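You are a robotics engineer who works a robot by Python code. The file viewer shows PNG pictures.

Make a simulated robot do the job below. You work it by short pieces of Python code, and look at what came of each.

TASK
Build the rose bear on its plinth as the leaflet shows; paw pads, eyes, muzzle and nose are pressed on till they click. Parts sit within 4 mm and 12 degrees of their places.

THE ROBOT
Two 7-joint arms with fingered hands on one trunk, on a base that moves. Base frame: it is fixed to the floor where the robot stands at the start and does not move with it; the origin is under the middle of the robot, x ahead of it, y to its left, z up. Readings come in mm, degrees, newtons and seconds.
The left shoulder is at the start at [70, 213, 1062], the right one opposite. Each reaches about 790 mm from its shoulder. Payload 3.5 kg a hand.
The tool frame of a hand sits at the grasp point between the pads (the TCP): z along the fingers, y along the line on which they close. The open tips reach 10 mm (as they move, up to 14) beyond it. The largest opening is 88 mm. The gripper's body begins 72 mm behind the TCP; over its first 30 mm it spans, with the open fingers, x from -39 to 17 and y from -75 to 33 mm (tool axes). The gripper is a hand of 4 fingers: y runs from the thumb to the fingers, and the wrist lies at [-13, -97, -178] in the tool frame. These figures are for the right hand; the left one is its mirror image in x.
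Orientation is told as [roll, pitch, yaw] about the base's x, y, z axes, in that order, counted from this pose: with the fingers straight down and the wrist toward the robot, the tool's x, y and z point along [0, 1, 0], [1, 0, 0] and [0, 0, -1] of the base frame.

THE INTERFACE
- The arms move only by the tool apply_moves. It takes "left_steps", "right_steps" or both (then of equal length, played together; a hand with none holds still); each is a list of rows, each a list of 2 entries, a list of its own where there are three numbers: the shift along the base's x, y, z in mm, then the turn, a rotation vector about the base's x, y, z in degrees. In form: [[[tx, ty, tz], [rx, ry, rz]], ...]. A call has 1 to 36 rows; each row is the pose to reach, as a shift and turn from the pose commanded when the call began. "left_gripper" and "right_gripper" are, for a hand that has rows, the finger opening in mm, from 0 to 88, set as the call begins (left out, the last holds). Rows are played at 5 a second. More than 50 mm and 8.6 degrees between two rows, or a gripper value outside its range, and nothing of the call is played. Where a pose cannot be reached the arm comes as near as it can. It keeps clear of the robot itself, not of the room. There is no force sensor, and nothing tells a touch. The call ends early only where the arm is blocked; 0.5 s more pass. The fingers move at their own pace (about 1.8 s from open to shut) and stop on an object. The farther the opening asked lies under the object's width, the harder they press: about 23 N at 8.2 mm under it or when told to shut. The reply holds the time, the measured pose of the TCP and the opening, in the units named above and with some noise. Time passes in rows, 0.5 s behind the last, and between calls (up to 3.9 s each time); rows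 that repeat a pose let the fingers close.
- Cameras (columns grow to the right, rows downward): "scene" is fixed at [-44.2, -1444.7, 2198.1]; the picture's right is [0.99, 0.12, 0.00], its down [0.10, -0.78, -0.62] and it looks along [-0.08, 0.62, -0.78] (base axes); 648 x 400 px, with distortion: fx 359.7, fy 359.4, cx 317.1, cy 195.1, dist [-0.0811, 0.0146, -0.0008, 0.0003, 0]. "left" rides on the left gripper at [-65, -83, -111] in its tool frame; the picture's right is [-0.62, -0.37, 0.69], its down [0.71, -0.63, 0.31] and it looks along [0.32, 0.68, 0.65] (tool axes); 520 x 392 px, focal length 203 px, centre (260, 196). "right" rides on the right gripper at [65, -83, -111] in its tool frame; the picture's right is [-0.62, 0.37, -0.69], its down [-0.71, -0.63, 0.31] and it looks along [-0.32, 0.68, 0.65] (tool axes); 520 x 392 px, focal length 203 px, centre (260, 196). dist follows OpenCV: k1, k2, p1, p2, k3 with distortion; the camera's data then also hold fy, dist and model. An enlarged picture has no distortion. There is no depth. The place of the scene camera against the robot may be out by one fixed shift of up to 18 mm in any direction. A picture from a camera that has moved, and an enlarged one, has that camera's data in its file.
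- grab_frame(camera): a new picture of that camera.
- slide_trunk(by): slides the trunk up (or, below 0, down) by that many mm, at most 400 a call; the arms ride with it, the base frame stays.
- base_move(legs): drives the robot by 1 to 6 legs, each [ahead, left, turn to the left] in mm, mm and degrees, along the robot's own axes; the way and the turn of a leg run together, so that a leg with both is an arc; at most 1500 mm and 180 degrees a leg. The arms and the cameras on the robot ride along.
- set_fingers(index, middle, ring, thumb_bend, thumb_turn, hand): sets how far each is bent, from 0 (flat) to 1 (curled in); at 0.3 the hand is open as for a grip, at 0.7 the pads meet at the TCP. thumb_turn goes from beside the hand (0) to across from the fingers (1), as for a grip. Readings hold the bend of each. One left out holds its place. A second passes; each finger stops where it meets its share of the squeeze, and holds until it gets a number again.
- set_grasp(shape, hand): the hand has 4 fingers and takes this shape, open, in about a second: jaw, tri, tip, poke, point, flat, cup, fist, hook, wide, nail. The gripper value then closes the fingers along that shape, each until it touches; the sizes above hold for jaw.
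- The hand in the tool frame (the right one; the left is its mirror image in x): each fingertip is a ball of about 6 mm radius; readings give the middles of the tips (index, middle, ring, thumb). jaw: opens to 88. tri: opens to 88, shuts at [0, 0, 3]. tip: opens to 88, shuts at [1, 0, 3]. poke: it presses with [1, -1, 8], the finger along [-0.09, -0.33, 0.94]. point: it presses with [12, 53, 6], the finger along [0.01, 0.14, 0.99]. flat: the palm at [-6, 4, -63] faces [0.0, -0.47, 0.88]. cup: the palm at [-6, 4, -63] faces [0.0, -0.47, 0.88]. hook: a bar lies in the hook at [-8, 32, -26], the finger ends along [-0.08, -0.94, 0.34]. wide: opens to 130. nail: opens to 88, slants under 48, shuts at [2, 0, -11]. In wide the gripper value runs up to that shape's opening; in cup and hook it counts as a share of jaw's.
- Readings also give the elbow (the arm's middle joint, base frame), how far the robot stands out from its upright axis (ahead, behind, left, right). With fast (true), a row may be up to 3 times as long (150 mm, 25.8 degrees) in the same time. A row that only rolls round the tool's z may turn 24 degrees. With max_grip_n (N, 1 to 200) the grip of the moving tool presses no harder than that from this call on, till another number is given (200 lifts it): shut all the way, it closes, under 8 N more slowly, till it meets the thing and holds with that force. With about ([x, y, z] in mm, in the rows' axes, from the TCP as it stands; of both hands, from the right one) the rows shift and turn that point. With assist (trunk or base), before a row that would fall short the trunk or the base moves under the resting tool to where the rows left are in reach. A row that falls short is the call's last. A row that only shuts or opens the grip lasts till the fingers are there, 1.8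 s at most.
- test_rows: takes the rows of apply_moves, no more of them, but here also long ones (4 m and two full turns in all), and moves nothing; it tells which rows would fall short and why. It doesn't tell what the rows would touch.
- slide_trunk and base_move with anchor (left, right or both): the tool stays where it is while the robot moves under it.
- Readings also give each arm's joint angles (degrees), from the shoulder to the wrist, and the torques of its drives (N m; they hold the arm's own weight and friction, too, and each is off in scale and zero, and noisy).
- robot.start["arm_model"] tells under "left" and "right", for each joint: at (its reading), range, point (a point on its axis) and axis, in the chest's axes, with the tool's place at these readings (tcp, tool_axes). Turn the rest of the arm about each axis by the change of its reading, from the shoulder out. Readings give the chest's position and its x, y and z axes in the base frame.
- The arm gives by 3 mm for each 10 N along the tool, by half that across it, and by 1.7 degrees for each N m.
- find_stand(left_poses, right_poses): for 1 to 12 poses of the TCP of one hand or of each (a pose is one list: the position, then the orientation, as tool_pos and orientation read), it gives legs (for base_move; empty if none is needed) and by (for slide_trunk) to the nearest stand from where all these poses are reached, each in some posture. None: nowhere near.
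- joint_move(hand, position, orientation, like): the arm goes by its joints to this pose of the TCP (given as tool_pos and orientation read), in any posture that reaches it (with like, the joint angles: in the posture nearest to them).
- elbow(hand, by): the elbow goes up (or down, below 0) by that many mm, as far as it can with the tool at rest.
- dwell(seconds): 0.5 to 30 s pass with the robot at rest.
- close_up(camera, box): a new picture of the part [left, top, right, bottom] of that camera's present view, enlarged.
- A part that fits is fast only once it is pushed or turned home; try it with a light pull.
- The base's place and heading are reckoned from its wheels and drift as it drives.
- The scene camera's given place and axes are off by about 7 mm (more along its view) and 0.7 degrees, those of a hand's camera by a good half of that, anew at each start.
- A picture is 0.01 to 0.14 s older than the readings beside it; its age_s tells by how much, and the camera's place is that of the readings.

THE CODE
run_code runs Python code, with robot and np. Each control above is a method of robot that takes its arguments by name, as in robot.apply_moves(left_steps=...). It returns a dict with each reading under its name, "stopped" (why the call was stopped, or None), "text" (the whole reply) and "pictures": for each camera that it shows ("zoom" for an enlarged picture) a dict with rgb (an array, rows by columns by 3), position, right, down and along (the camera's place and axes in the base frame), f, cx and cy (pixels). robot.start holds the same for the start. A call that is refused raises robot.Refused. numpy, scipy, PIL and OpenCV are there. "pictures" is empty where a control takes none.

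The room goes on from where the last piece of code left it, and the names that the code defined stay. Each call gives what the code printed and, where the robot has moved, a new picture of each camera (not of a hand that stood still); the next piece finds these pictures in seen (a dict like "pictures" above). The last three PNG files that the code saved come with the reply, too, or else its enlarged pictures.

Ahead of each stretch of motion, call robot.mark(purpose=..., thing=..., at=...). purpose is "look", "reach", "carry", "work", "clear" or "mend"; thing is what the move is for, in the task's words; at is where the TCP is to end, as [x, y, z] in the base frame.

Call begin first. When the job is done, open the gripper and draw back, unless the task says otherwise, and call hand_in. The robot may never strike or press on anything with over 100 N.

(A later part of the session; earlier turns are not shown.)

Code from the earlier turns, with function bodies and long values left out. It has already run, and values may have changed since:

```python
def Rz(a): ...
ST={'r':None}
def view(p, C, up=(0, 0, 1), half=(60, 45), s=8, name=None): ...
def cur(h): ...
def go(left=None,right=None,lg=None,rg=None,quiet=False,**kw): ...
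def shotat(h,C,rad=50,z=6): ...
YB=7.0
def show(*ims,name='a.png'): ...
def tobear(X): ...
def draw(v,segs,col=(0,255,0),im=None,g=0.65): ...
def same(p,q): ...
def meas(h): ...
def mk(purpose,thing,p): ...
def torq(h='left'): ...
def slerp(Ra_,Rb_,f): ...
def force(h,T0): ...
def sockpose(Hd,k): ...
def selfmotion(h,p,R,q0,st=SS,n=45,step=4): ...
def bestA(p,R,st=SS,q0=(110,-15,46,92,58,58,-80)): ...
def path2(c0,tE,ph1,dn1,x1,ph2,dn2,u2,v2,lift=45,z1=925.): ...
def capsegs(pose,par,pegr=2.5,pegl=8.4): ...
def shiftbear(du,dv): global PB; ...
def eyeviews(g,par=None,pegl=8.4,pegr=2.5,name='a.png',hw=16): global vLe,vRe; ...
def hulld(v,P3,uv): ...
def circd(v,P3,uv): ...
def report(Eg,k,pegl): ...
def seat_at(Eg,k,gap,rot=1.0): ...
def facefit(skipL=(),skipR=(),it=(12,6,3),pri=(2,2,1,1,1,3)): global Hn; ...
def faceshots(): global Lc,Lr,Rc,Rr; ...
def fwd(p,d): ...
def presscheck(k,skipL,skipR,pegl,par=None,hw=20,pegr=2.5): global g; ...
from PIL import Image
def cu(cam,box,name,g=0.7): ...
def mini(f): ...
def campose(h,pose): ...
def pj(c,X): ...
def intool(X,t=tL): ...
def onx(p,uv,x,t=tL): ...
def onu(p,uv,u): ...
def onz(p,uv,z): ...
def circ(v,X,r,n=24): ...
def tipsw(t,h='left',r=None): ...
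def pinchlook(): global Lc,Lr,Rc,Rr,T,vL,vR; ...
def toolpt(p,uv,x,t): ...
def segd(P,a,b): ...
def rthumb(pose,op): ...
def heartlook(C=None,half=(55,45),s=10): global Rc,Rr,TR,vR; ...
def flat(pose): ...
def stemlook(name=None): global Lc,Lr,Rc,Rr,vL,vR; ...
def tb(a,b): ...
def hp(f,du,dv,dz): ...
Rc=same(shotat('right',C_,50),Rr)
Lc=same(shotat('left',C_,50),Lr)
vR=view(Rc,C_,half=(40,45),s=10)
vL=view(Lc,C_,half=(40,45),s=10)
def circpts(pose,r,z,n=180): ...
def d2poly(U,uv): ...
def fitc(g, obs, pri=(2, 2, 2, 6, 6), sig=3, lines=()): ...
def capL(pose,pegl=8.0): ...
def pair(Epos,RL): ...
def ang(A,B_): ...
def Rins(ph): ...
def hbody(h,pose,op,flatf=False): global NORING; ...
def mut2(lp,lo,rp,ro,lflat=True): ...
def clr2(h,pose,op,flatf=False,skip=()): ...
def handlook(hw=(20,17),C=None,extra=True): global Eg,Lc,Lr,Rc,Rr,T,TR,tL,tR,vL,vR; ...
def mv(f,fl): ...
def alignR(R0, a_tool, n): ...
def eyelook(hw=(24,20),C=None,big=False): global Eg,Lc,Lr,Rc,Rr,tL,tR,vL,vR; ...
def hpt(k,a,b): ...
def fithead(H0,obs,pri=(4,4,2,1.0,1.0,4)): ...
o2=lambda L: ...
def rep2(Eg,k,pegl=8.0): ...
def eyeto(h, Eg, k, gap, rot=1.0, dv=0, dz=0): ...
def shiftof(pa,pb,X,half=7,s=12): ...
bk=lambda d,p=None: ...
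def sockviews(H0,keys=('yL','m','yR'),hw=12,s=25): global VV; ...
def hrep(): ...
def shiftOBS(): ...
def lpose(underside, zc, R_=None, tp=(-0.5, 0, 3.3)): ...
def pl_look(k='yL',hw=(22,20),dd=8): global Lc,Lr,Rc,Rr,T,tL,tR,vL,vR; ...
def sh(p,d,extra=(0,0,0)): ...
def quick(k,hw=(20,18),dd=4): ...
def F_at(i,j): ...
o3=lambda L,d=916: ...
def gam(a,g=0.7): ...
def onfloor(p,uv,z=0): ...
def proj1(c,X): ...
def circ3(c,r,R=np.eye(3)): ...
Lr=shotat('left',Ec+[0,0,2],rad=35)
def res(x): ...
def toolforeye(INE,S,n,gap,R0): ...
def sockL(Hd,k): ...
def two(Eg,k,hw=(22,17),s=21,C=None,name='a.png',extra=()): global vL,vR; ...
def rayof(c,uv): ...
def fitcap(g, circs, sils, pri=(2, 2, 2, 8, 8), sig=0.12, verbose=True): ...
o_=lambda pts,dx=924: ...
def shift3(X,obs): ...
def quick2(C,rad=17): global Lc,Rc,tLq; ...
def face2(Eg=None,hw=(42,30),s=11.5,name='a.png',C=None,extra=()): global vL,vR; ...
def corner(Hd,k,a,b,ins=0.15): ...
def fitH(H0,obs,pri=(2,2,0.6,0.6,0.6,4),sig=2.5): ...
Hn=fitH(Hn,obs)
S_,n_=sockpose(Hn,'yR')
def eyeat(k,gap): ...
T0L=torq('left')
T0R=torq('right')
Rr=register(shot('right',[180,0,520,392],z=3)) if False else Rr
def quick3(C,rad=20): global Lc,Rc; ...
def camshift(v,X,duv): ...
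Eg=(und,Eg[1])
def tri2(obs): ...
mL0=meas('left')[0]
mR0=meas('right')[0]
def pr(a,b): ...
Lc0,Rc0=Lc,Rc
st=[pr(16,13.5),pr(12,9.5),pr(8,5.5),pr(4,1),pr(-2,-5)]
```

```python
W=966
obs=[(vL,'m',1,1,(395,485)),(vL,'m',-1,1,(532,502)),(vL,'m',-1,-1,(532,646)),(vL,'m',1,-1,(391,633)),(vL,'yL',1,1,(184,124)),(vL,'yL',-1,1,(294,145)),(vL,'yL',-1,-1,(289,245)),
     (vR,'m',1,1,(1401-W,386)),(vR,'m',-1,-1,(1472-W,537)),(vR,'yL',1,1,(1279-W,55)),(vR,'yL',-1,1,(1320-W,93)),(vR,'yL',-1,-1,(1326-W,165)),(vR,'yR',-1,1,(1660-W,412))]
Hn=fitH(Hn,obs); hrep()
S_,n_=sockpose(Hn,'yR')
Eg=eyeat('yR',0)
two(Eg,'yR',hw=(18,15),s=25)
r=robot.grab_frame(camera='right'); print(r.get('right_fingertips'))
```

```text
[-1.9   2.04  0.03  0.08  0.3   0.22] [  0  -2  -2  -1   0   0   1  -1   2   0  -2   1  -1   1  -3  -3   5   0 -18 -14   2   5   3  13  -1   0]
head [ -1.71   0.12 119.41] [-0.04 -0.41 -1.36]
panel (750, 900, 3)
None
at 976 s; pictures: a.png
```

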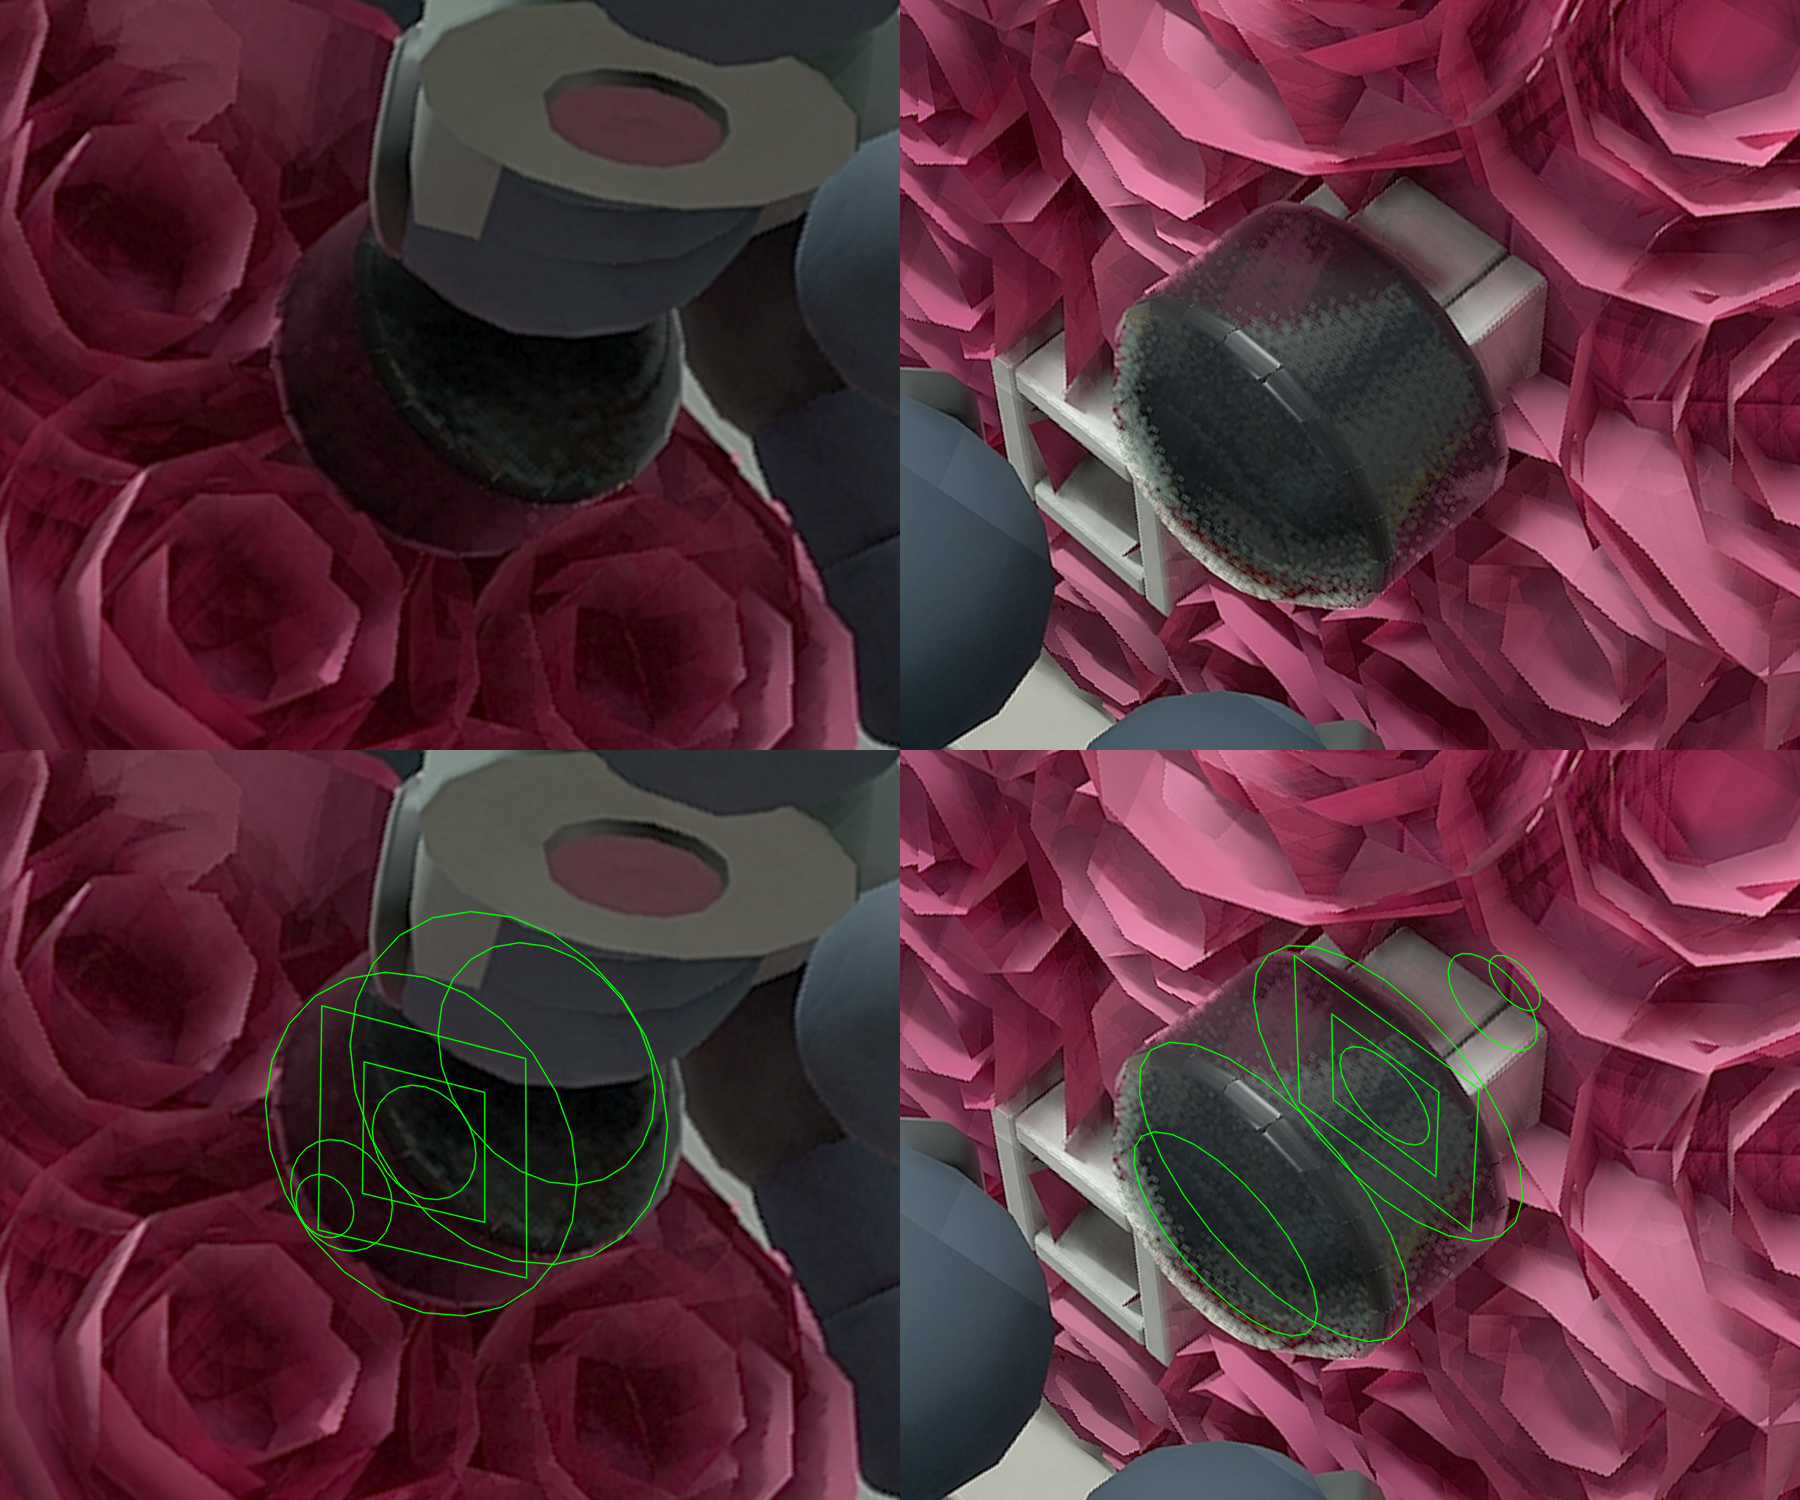

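```python
o_=lambda pts,dx=900:[(a-dx,b) for a,b in pts]
circs=[(vL,0,7.36,[(276,330),(278,380),(286,412),(325,485),(380,530),(435,552),(490,555),(290,288)]),
       (vL,6.6,7.36,[(360,300),(372,352),(408,420),(460,470),(510,495),(555,503),(610,492),(655,455),(680,390),(680,340)]),
       (vR,0,7.36,o_([(1282,202),(1330,215),(1385,257),(1440,305),(1478,360),(1502,420),(1507,460)])),
       (vR,6.6,7.36,o_([(1150,298),(1240,332),(1275,366),(1310,405),(1360,475),(1392,545)]))]
sils=[(vR,7.36,o_([(1255,215),(1205,255),(1160,290),(1490,490),(1445,537),(1400,580)])),(vL,7.36,[(315,243),(345,218),(540,538),(580,512)])]
Ef=fitcap(Eg,circs,sils); rep2(Ef,'yR')
two(Ef,'yR',hw=(18,15),s=25,C=vL['position']+vL['along']*vL['f']/25)
```

```text
x [-0.85 -0.12  0.09 -0.69  0.37] res [ 0.3  0.3  0.4  0.9  0.1  0.3  0.1  0.9  0.   0.3  0.2  0.1  0.1  0.1  0.1  0.2  0.4  0.7  0.8  0.4  1.3  0.5  0.4  0.1  0.2  1.1  0.8  0.4  0.8  0.6  0.7
 -0.1 -0.3 -0.2 -1.8 -0.2  0.5  0.5  1.1  1.1  0.5]
underside [-0.86 -0.06  0.1 ] peg tip [ 7.14 -0.16  0.05] tilt (v,z) deg [-0.7 -0.4]
panel (750, 900, 3)
at 976 s; pictures: a.png
```

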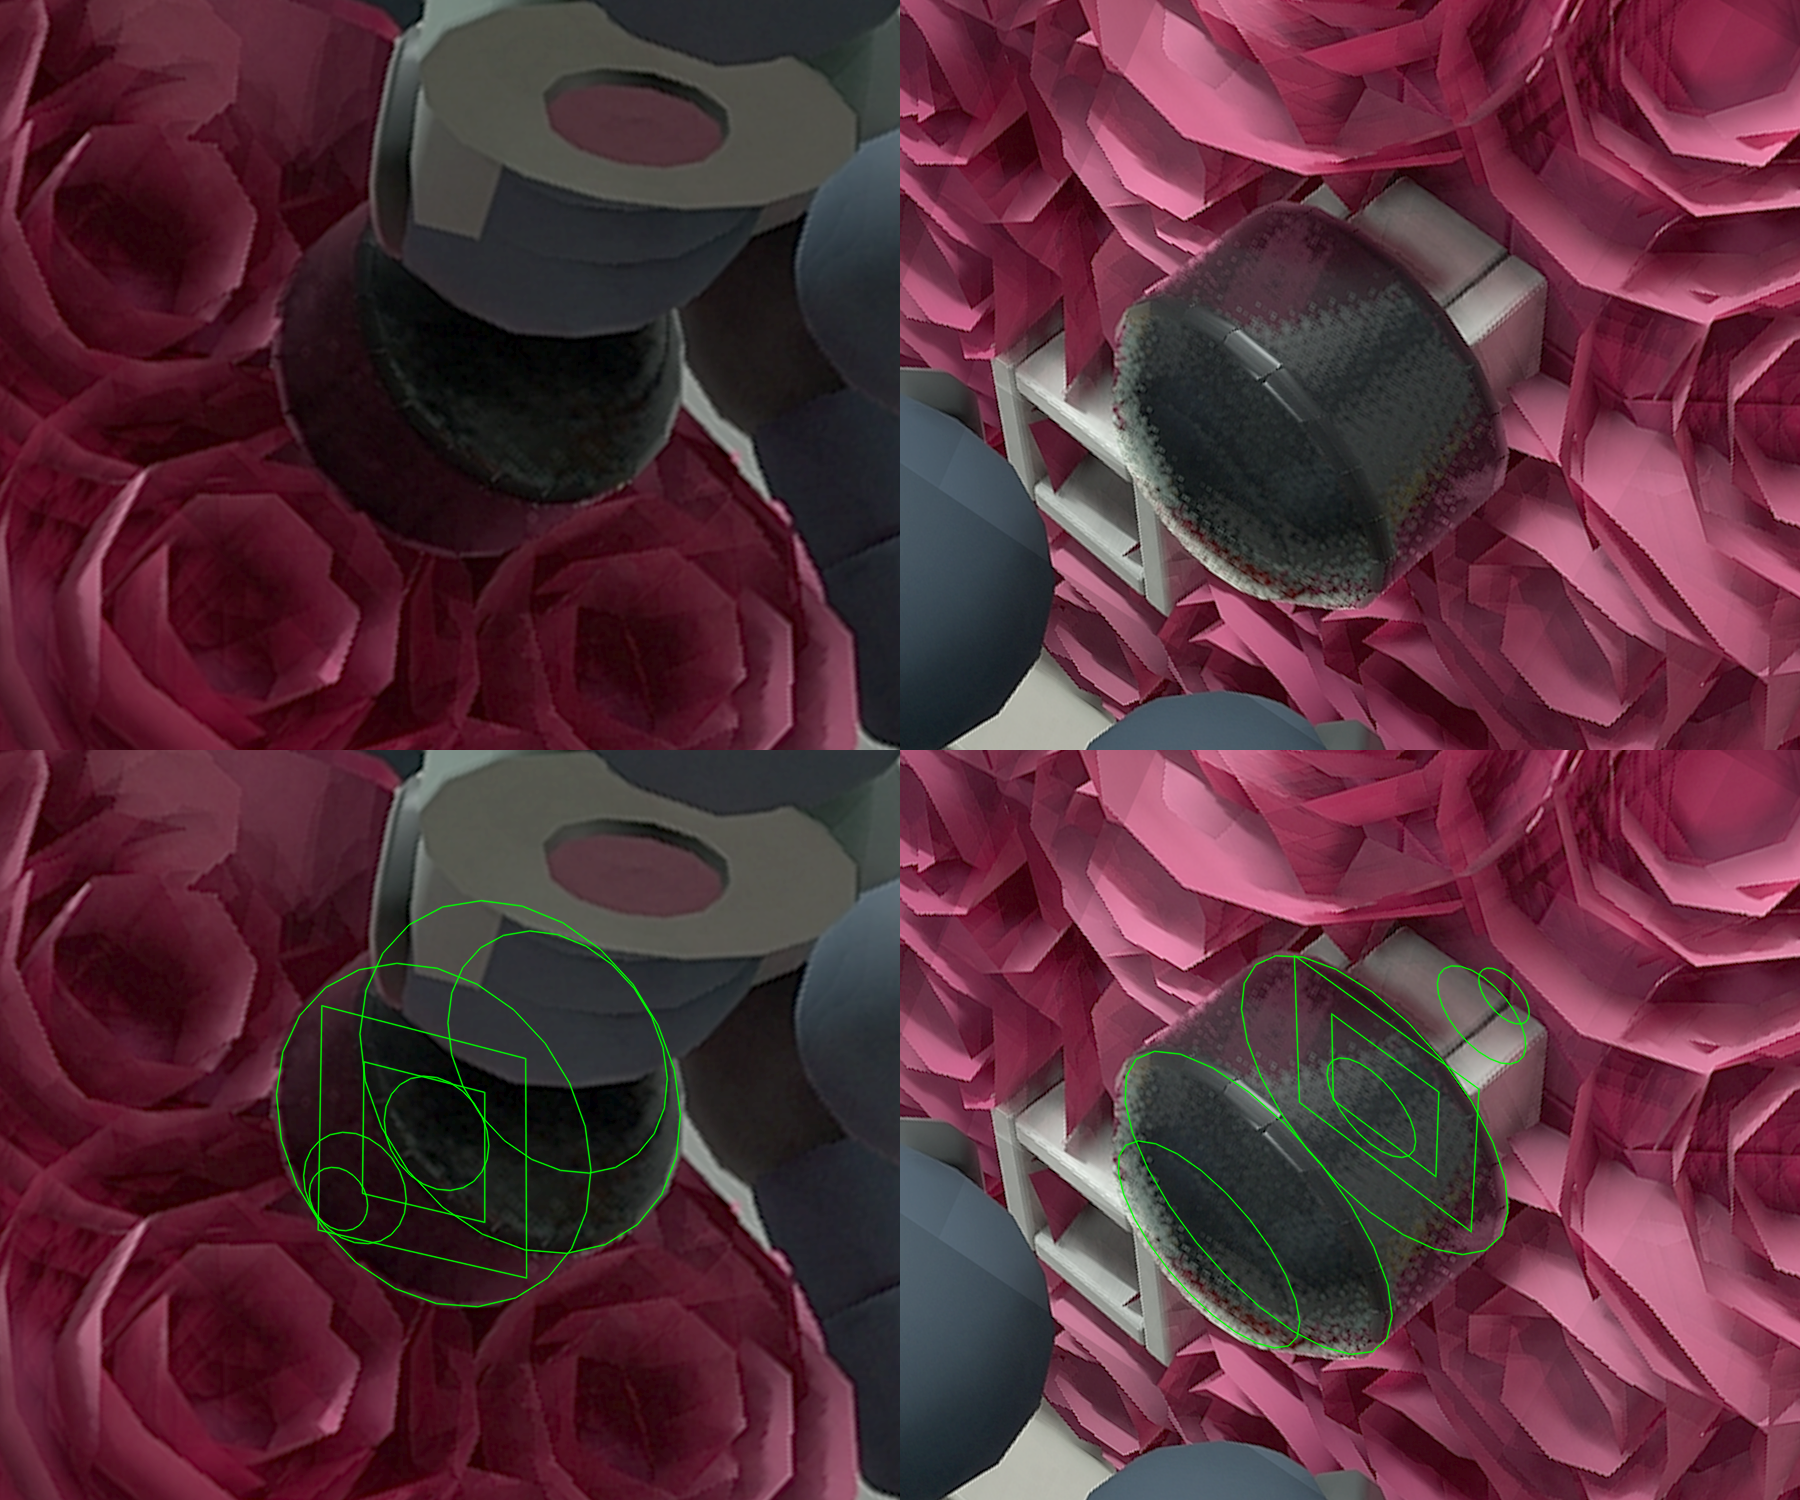

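```python
Lc1,Rc1=Lc,Rc
C_=S_+n_*3
a=view(Rc0,C_+Rz(YB)@np.array([1.9,-2+(-1.5),0]),half=(13,11),s=36); b=view(Rc1,C_,half=(13,11),s=36)
c=view(Lc0,C_+Rz(YB)@np.array([1.9,-2-2.4,0]),half=(13,11),s=36); e=view(Lc1,C_,half=(13,11),s=36)
print(tobear(Rc0['position']),tobear(Rc1['position']),tobear(Lc0['position']),tobear(Lc1['position']))
Image.fromarray(np.vstack([np.hstack([gam(a['rgb'],0.55),gam(b['rgb'],0.55)]),np.hstack([gam(c['rgb'],0.5),gam(e['rgb'],0.5)])])).save('a.png')
```

```text
[-92.17 -63.17 264.66] [-88.09 -62.19 263.91] [-168.64   64.34  109.19] [-172.12   65.64  108.63]
at 976 s; pictures: a.png
```

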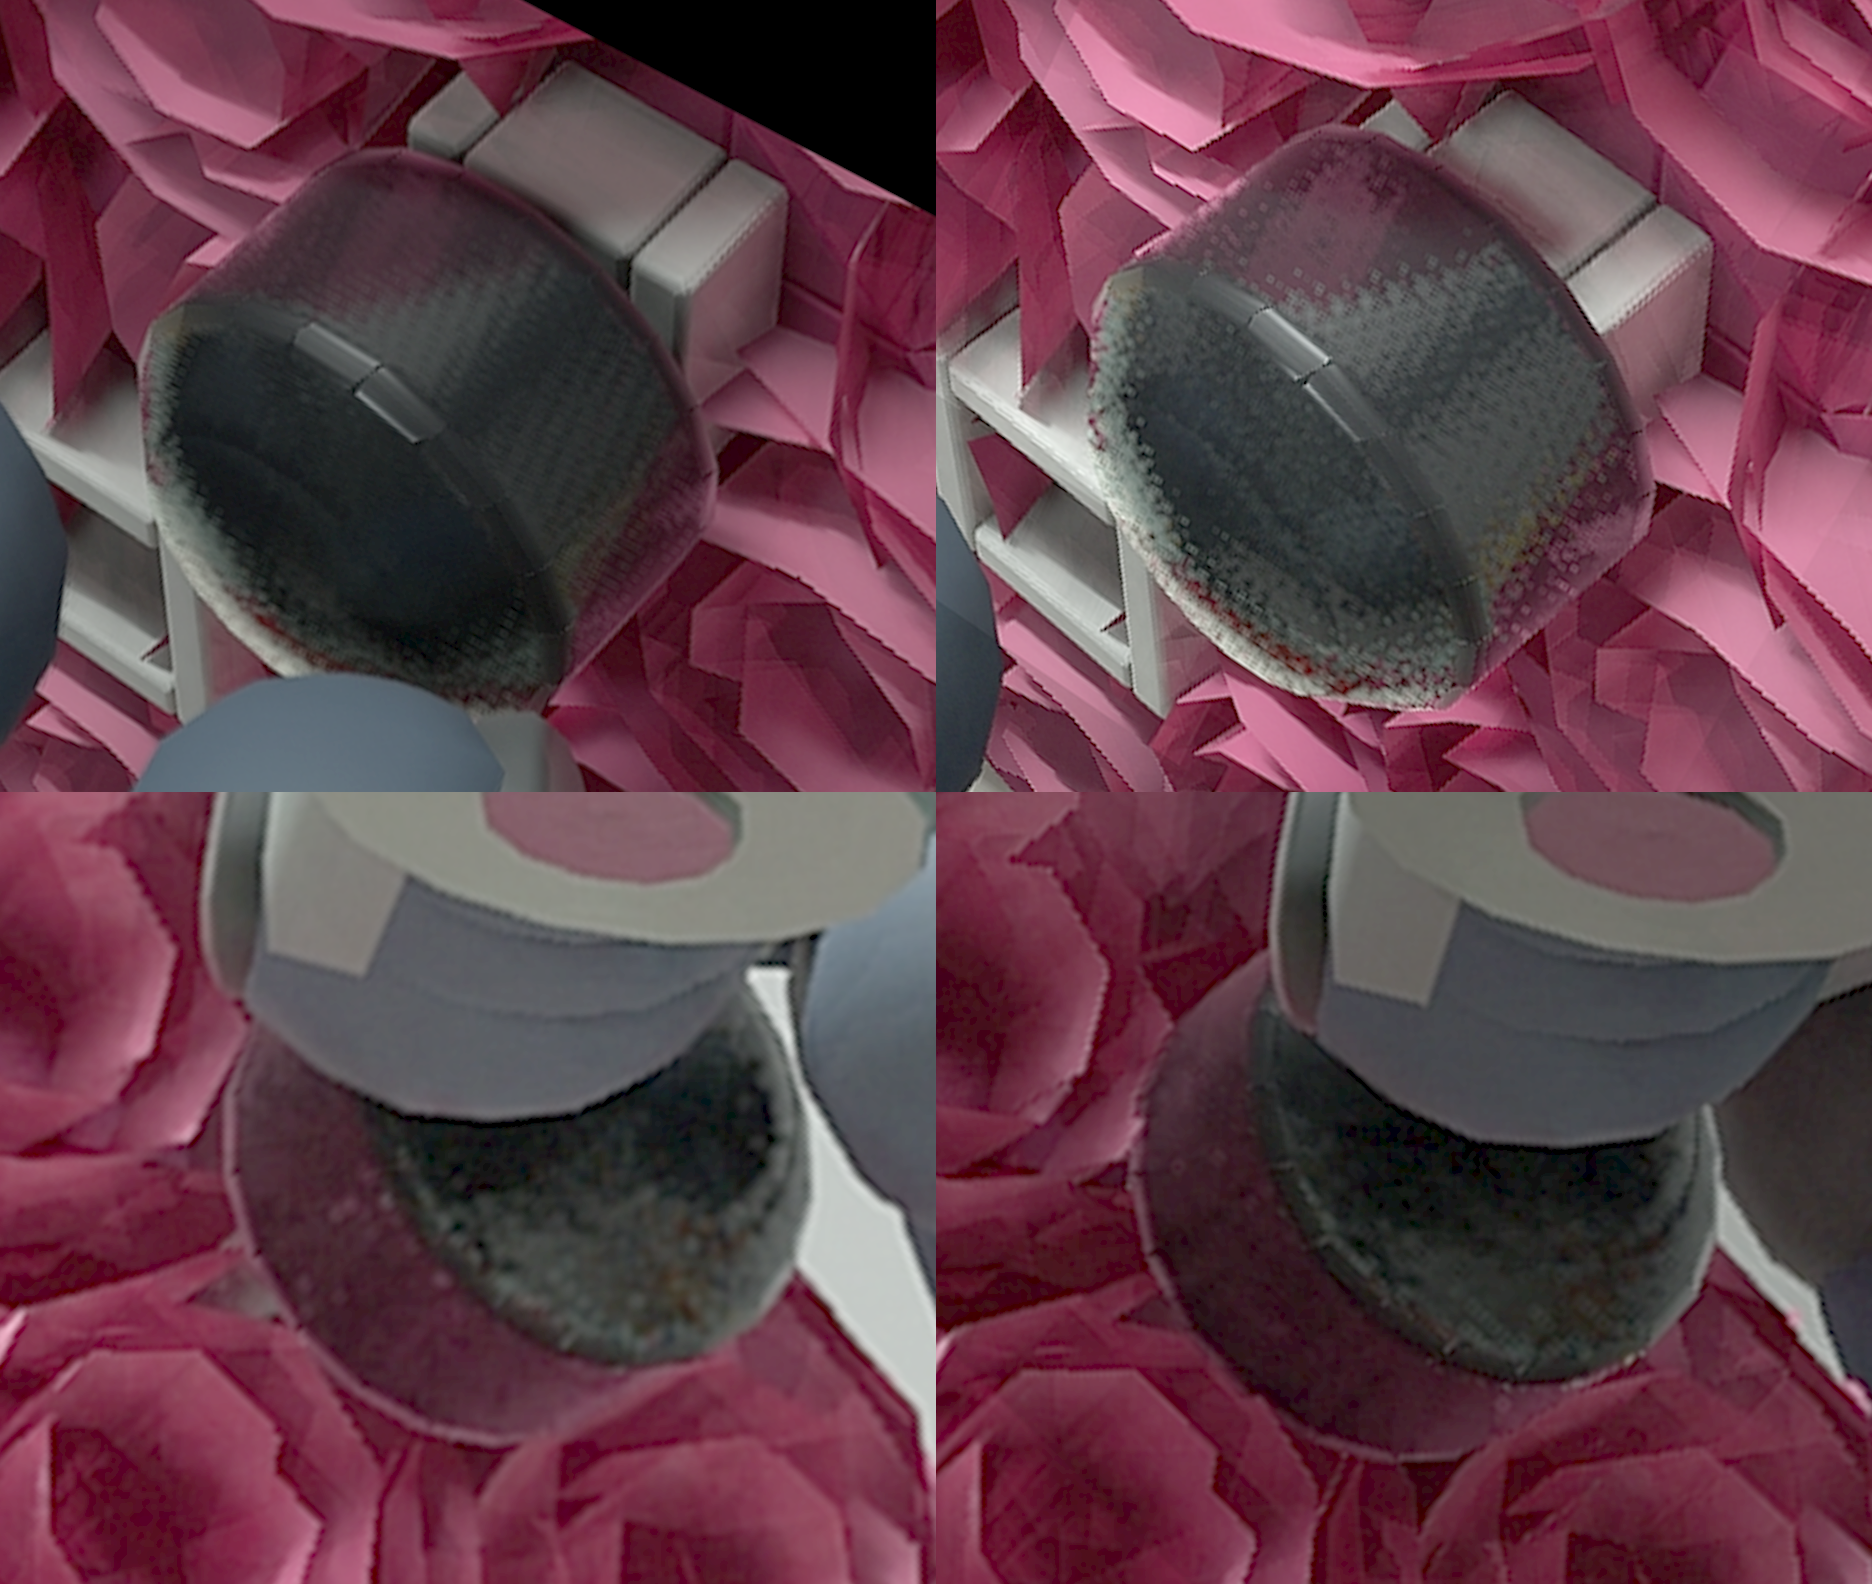

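```python
Hn=(Hn[0]+n_*0.0,Hn[1])
tLt=Lr['tool']; cL=cur('left')
Rt=Rz(3)@alignR(cL[1],np.array([0,0,-1.]),n_)
want=Ef[0]-Rt@np.array([-0.3,0.2,11.6])
tgt=(cL[0]+want-tLt[0],Rt); print((want-tLt[0])@Rz(YB),ang(Rt,cL[1]))
dlt=tgt[0]-cL[0]; latv=dlt-n_*(dlt@n_); axv=n_*(dlt@n_)
rows=[(cL[0]+latv*0.5+axv*0.05,slerp(cL[1],Rt,0.5)),(cL[0]+latv+axv*0.2,Rt),(cL[0]+latv+axv*0.5,Rt),(cL[0]+latv+axv*0.8,Rt),tgt]
mL0=meas('left')[0]
mk('work','eye (light pull)',tgt[0])
go(left=rows,right=[cur('right')]*5,lg=22,rg=88)
print('residual',(mL0+dlt-meas('left')[0])@Rz(YB),ST['r']['left_fingertips'],ST['r']['right_fingertips'])
def quick4(C,rad=20):
    global Lc,Rc
    Rc=same(shotat('right',C,rad=rad),Rr); Lc=shotat('left',C,rad=rad); Lc['position']=Lc['position']+np.array([-0.05,2.25,-1.17])
quick4(S_+n_*5,rad=22)
two(Ef,'yR',hw=(22,16),s=21,C=S_+n_*6)
```

```text
[11.76  1.24  0.51] 3.2354695863731986
t 978.2 left [ 602.28 -711.79  975.6 ] [90.5, -1.7, -83.5] err [-0.48 -0.71 -0.05] [ 0.38 -0.05 -0.18] open 22.4 q [98, 3, 49, 96, -15, 86, -152] chest 1142.7
t 978.2 right [ 691.3  -737.58  965.4 ] [-11.9, -0.3, 52.8] err [-3.57  0.   -1.23] [ 0.3  -0.1  -0.26] open 81.5 q [100, -6, 43, 22, 16, -55, -92] chest 1142.7
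residual [-1.17 -0.83  0.21] [[0.1, 16.1, 3.0], [7.7, -2.7, -38.6], [20.7, -6.2, -47.0], [0.1, -18.4, 1.3]] [[5.1, 50.1, 1.7], [-8.7, 49.7, 3.3], [-23.0, 49.7, 0.0], [-0.3, -50.0, 1.5]]
panel (672, 924, 3)
at 981 s; pictures: scene, left, a.png
```

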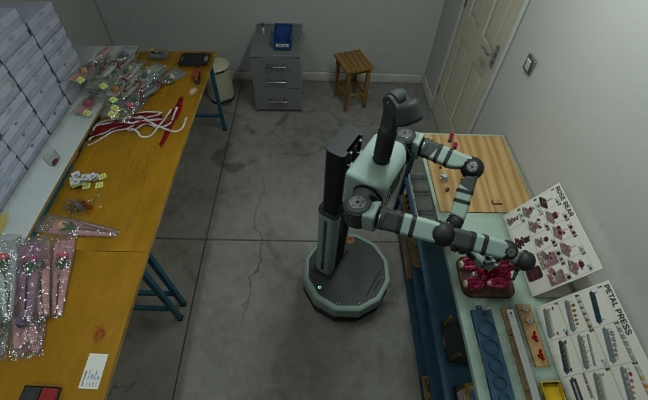

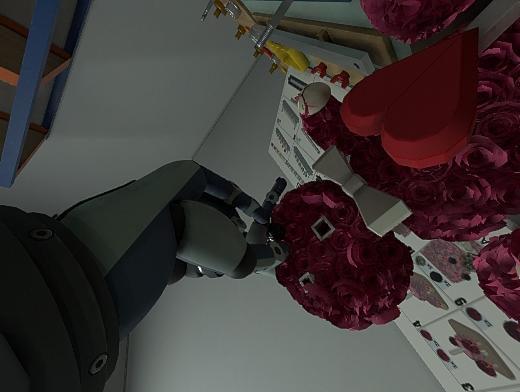

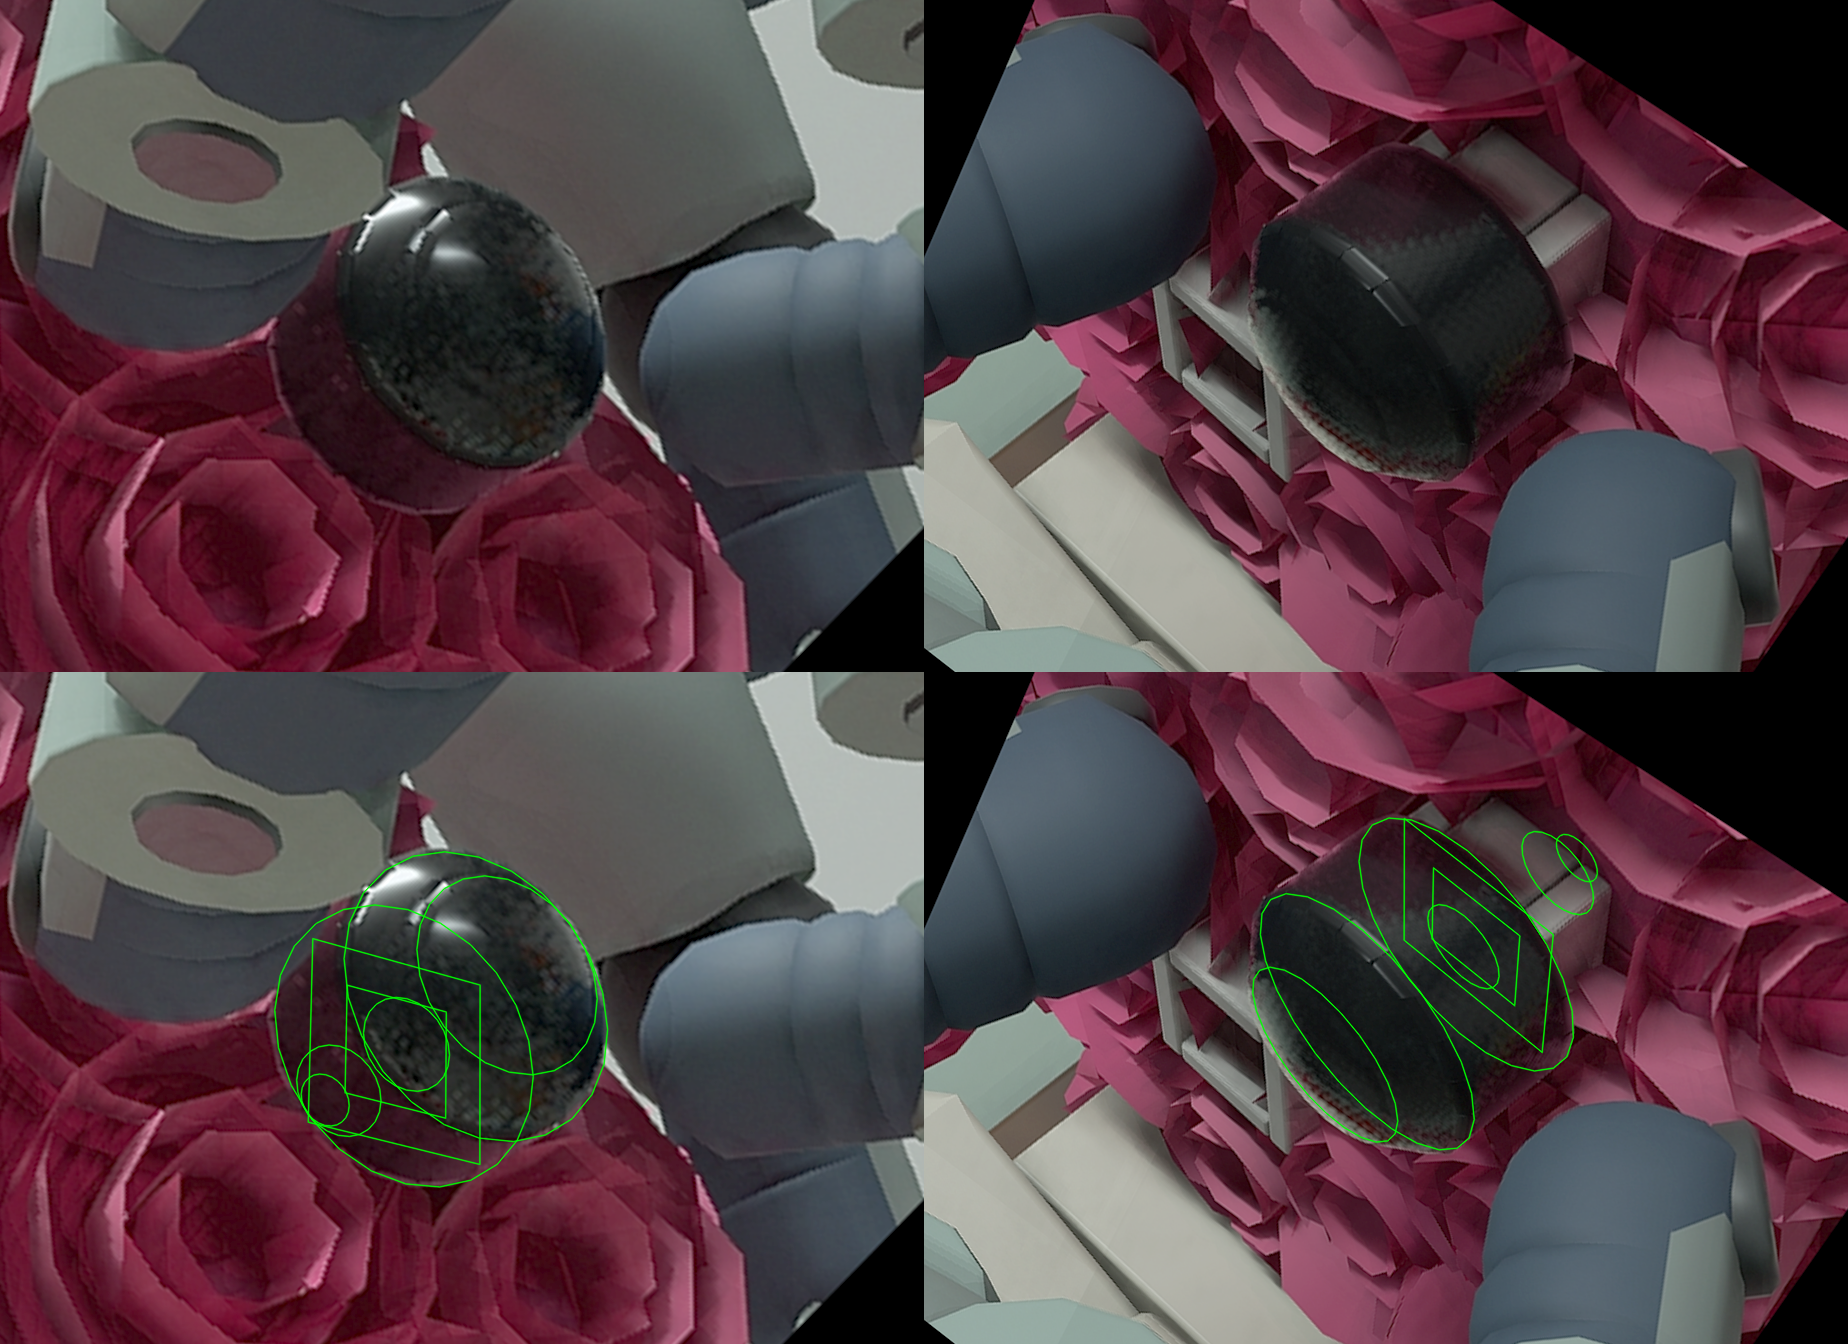

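```python
Th,e1=tri2([(vL,(160,210)),(vR,(1062-924,175))]); Ix,e2=tri2([(vL,(762,368)),(vR,(1612-924,553))])
print((Th-Ef[0])@Hn[1],e1,(Ix-Ef[0])@Hn[1],e2)
show(draw(vL,capL(Ef)+circ(vL,Th,7.2)+circ(vL,Ix,5.6)),draw(vR,capL(Ef)+circ(vR,Th,7.2)+circ(vR,Ix,5.6)),name='a.png')
```

```text
[-9.69 18.72 -0.46] [0.06, 0.06] [ -7.13 -16.16   1.57] [0.2, 0.2]
at 981 s; pictures: a.png
```

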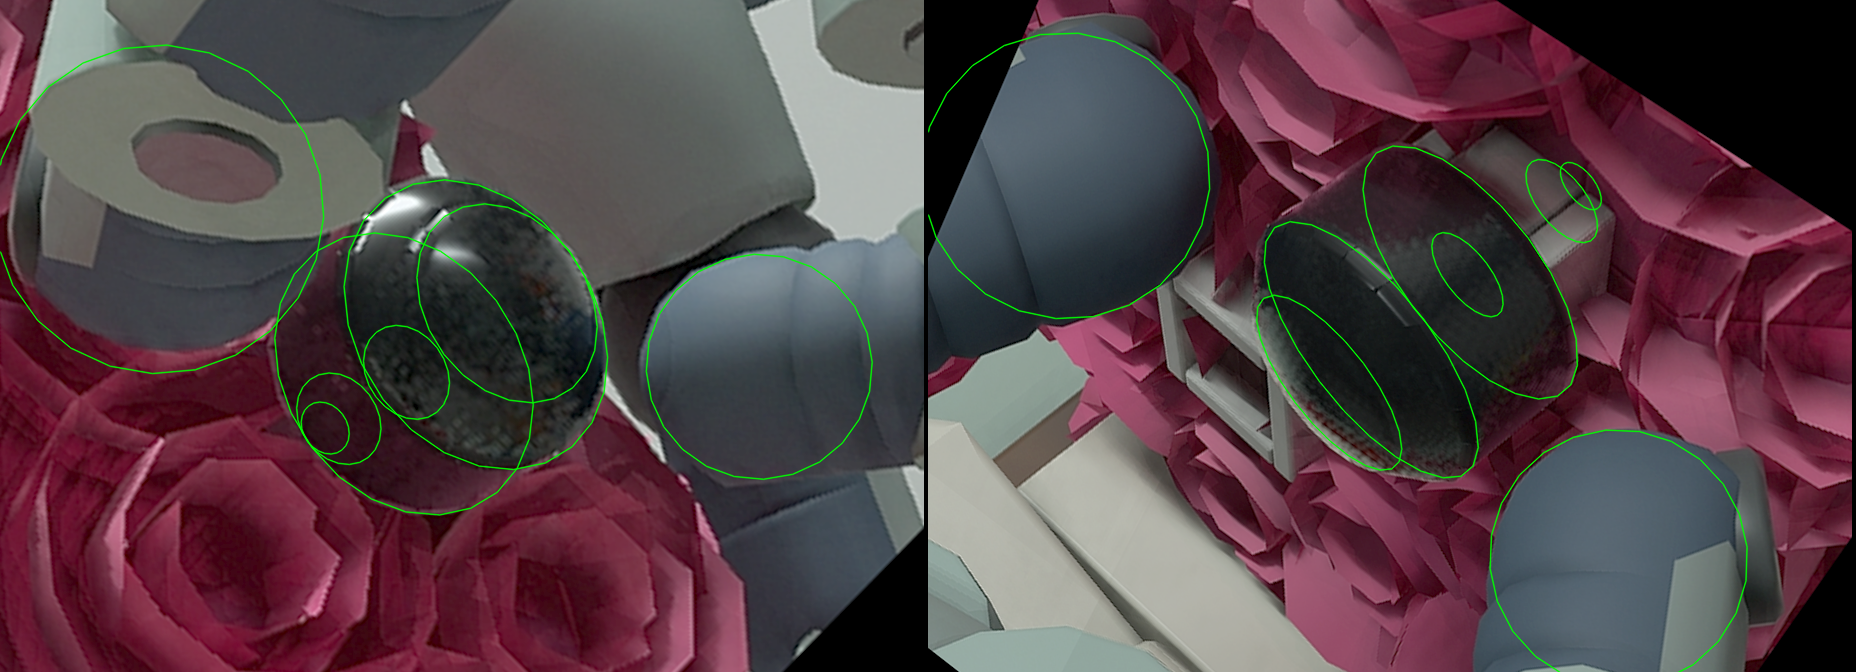

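```python
cL=cur('left'); mL0=meas('left')[0]
tgt=(cL[0]-n_*1.3+[0,0,-0.9],cL[1])
go(left=[tgt],lg=0,max_grip_n=3)
print((meas('left')[0]-mL0)@Rz(YB),ST['r']['left_fingertips'])
go(left=[tgt]*3,quiet=True)
print(ST['r']['left_opening'],ST['r']['left_fingertips'])
quick4(S_+n_*5,rad=20)
two(Ef,'yR',hw=(22,16),s=21,C=S_+n_*6)
```

```text
t 983.7 left [ 603.28 -711.39  974.9 ] [90.5, -1.7, -83.5] err [-0.78 -0.4   0.14] [ 0.38 -0.05 -0.18] open 14.1 q [98, 2, 49, 96, -15, 86, -152] chest 1142.7
[ 1.03  0.31 -0.7 ] [[-0.1, 12.8, 2.5], [7.7, -2.7, -38.6], [20.7, -6.2, -47.0], [0.2, -12.6, 3.1]]
11.2 [[-1.0, 11.7, 3.4], [6.9, -2.8, -43.9], [20.6, -4.8, -50.8], [-0.5, -11.9, 2.9]]
panel (672, 924, 3)
at 988 s; pictures: scene, left, a.png
```

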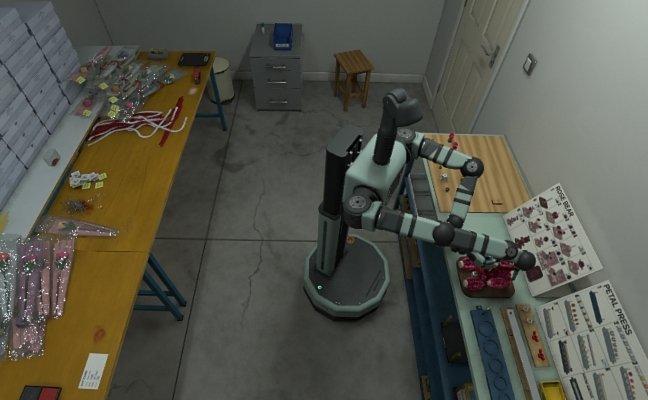

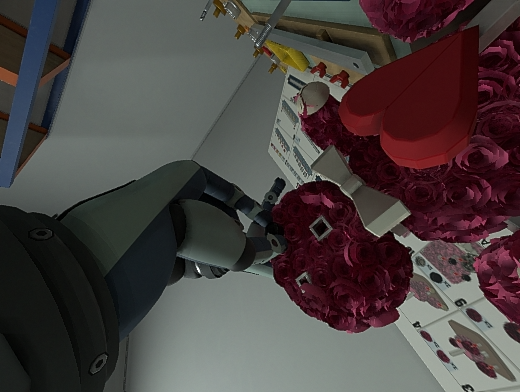

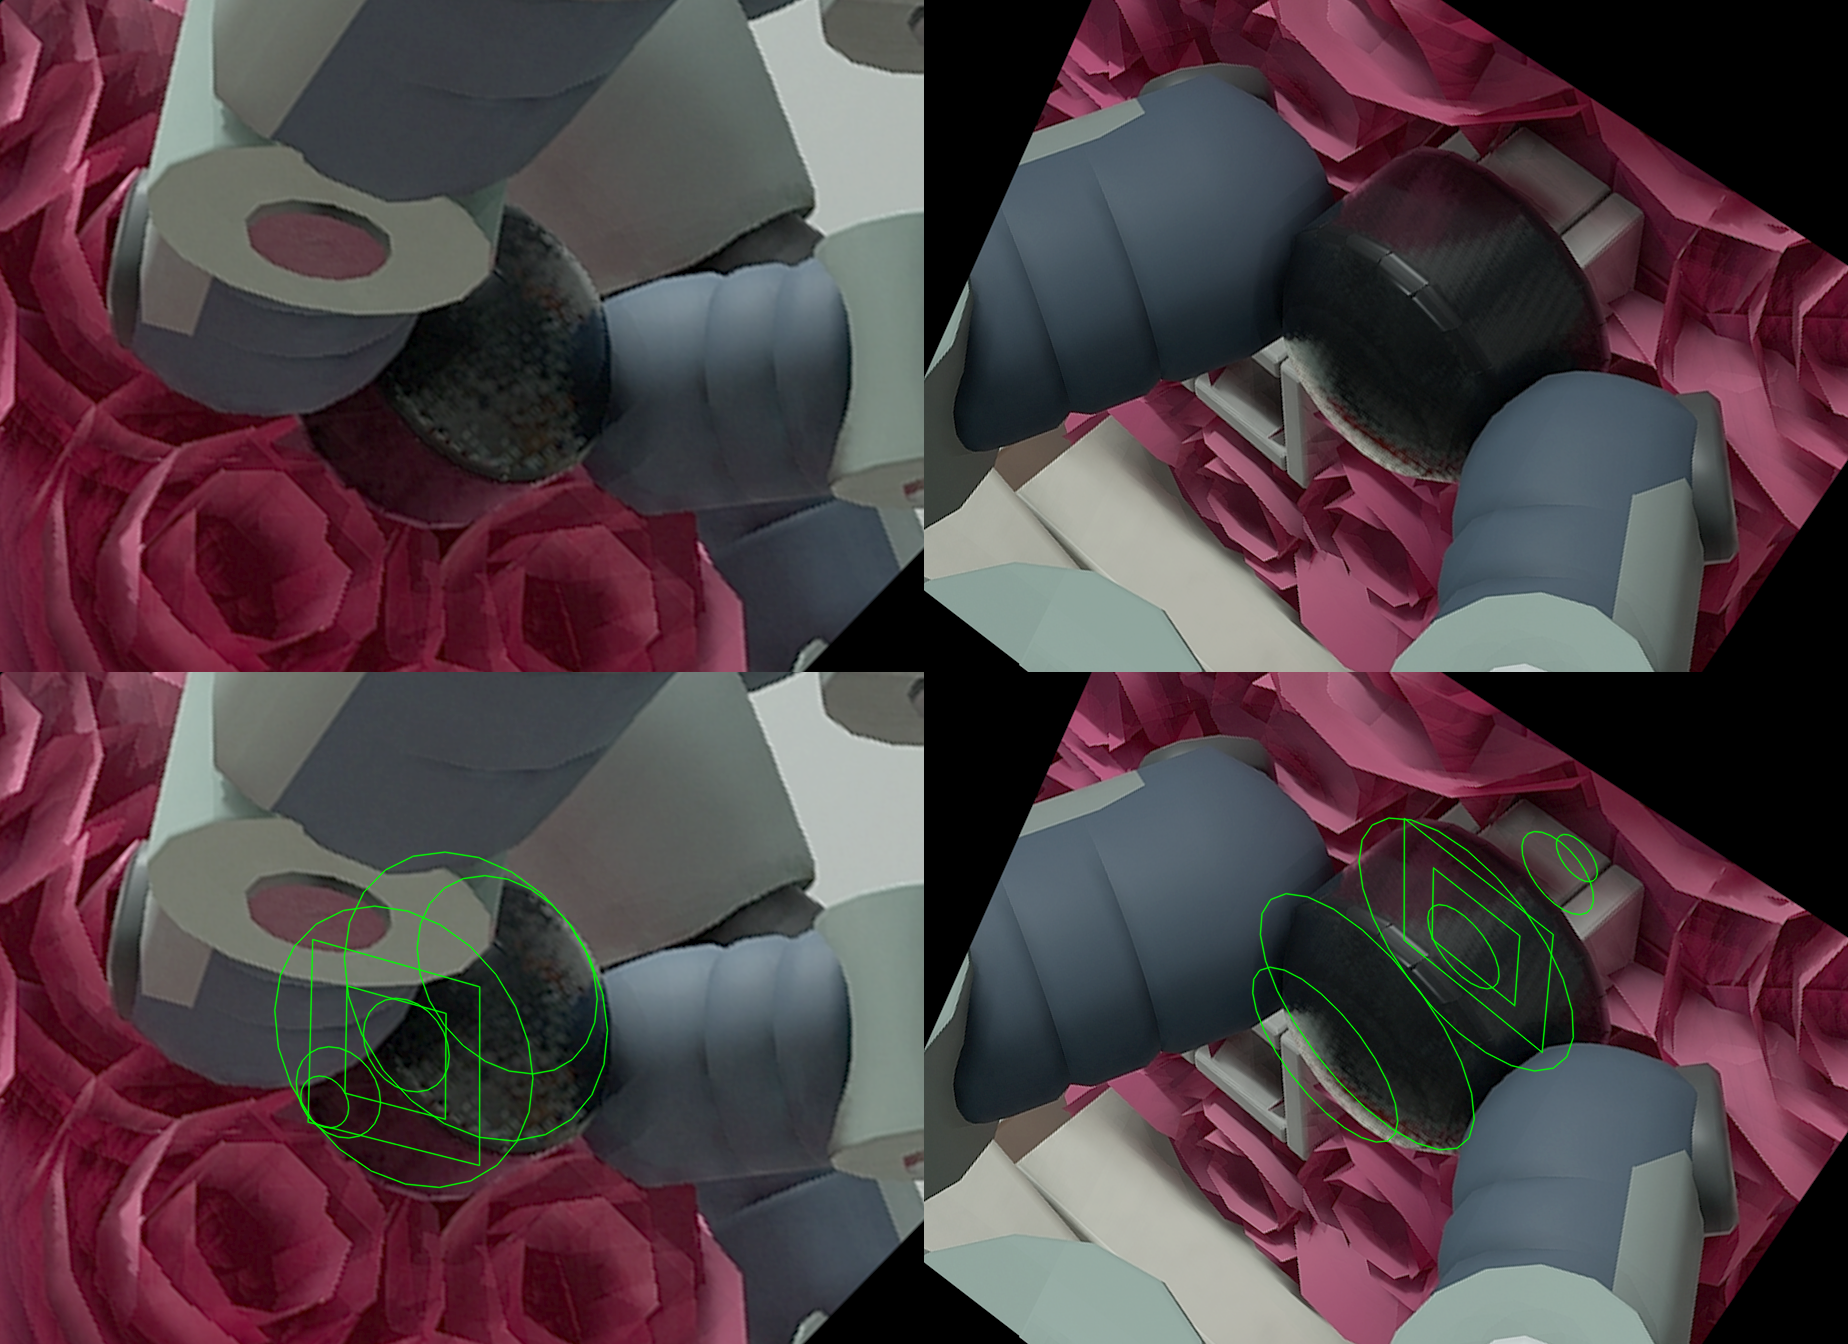

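```python
cL=cur('left'); mL0=meas('left')[0]; T0L=torq('left'); Rc_b=Rc
go(left=[(cL[0]+n_*1.5,cL[1]),(cL[0]+n_*3.2,cL[1])])
print((meas('left')[0]-mL0)@Rz(YB),force('left',T0L),ST['r']['left_fingertips'])
quick4(S_+n_*5,rad=20)
two(Ef,'yR',hw=(22,16),s=21,C=S_+n_*6)
```

```text
t 990.5 left [ 601.68 -711.4   975.3 ] [90.3, -1.8, -83.4] err [ 0.82 -0.18  0.56] [ 0.25  0.14 -0.09] open 7.5 q [98, 2, 49, 96, -15, 86, -152] chest 1142.7
[-1.58  0.24  0.2 ] [-2.3  2.2  1.4] [[-0.4, 12.2, 4.0], [6.9, -2.8, -43.9], [20.6, -4.8, -50.8], [-1.1, -11.9, 2.2]]
panel (672, 924, 3)
at 993 s; pictures: scene, a.png
```

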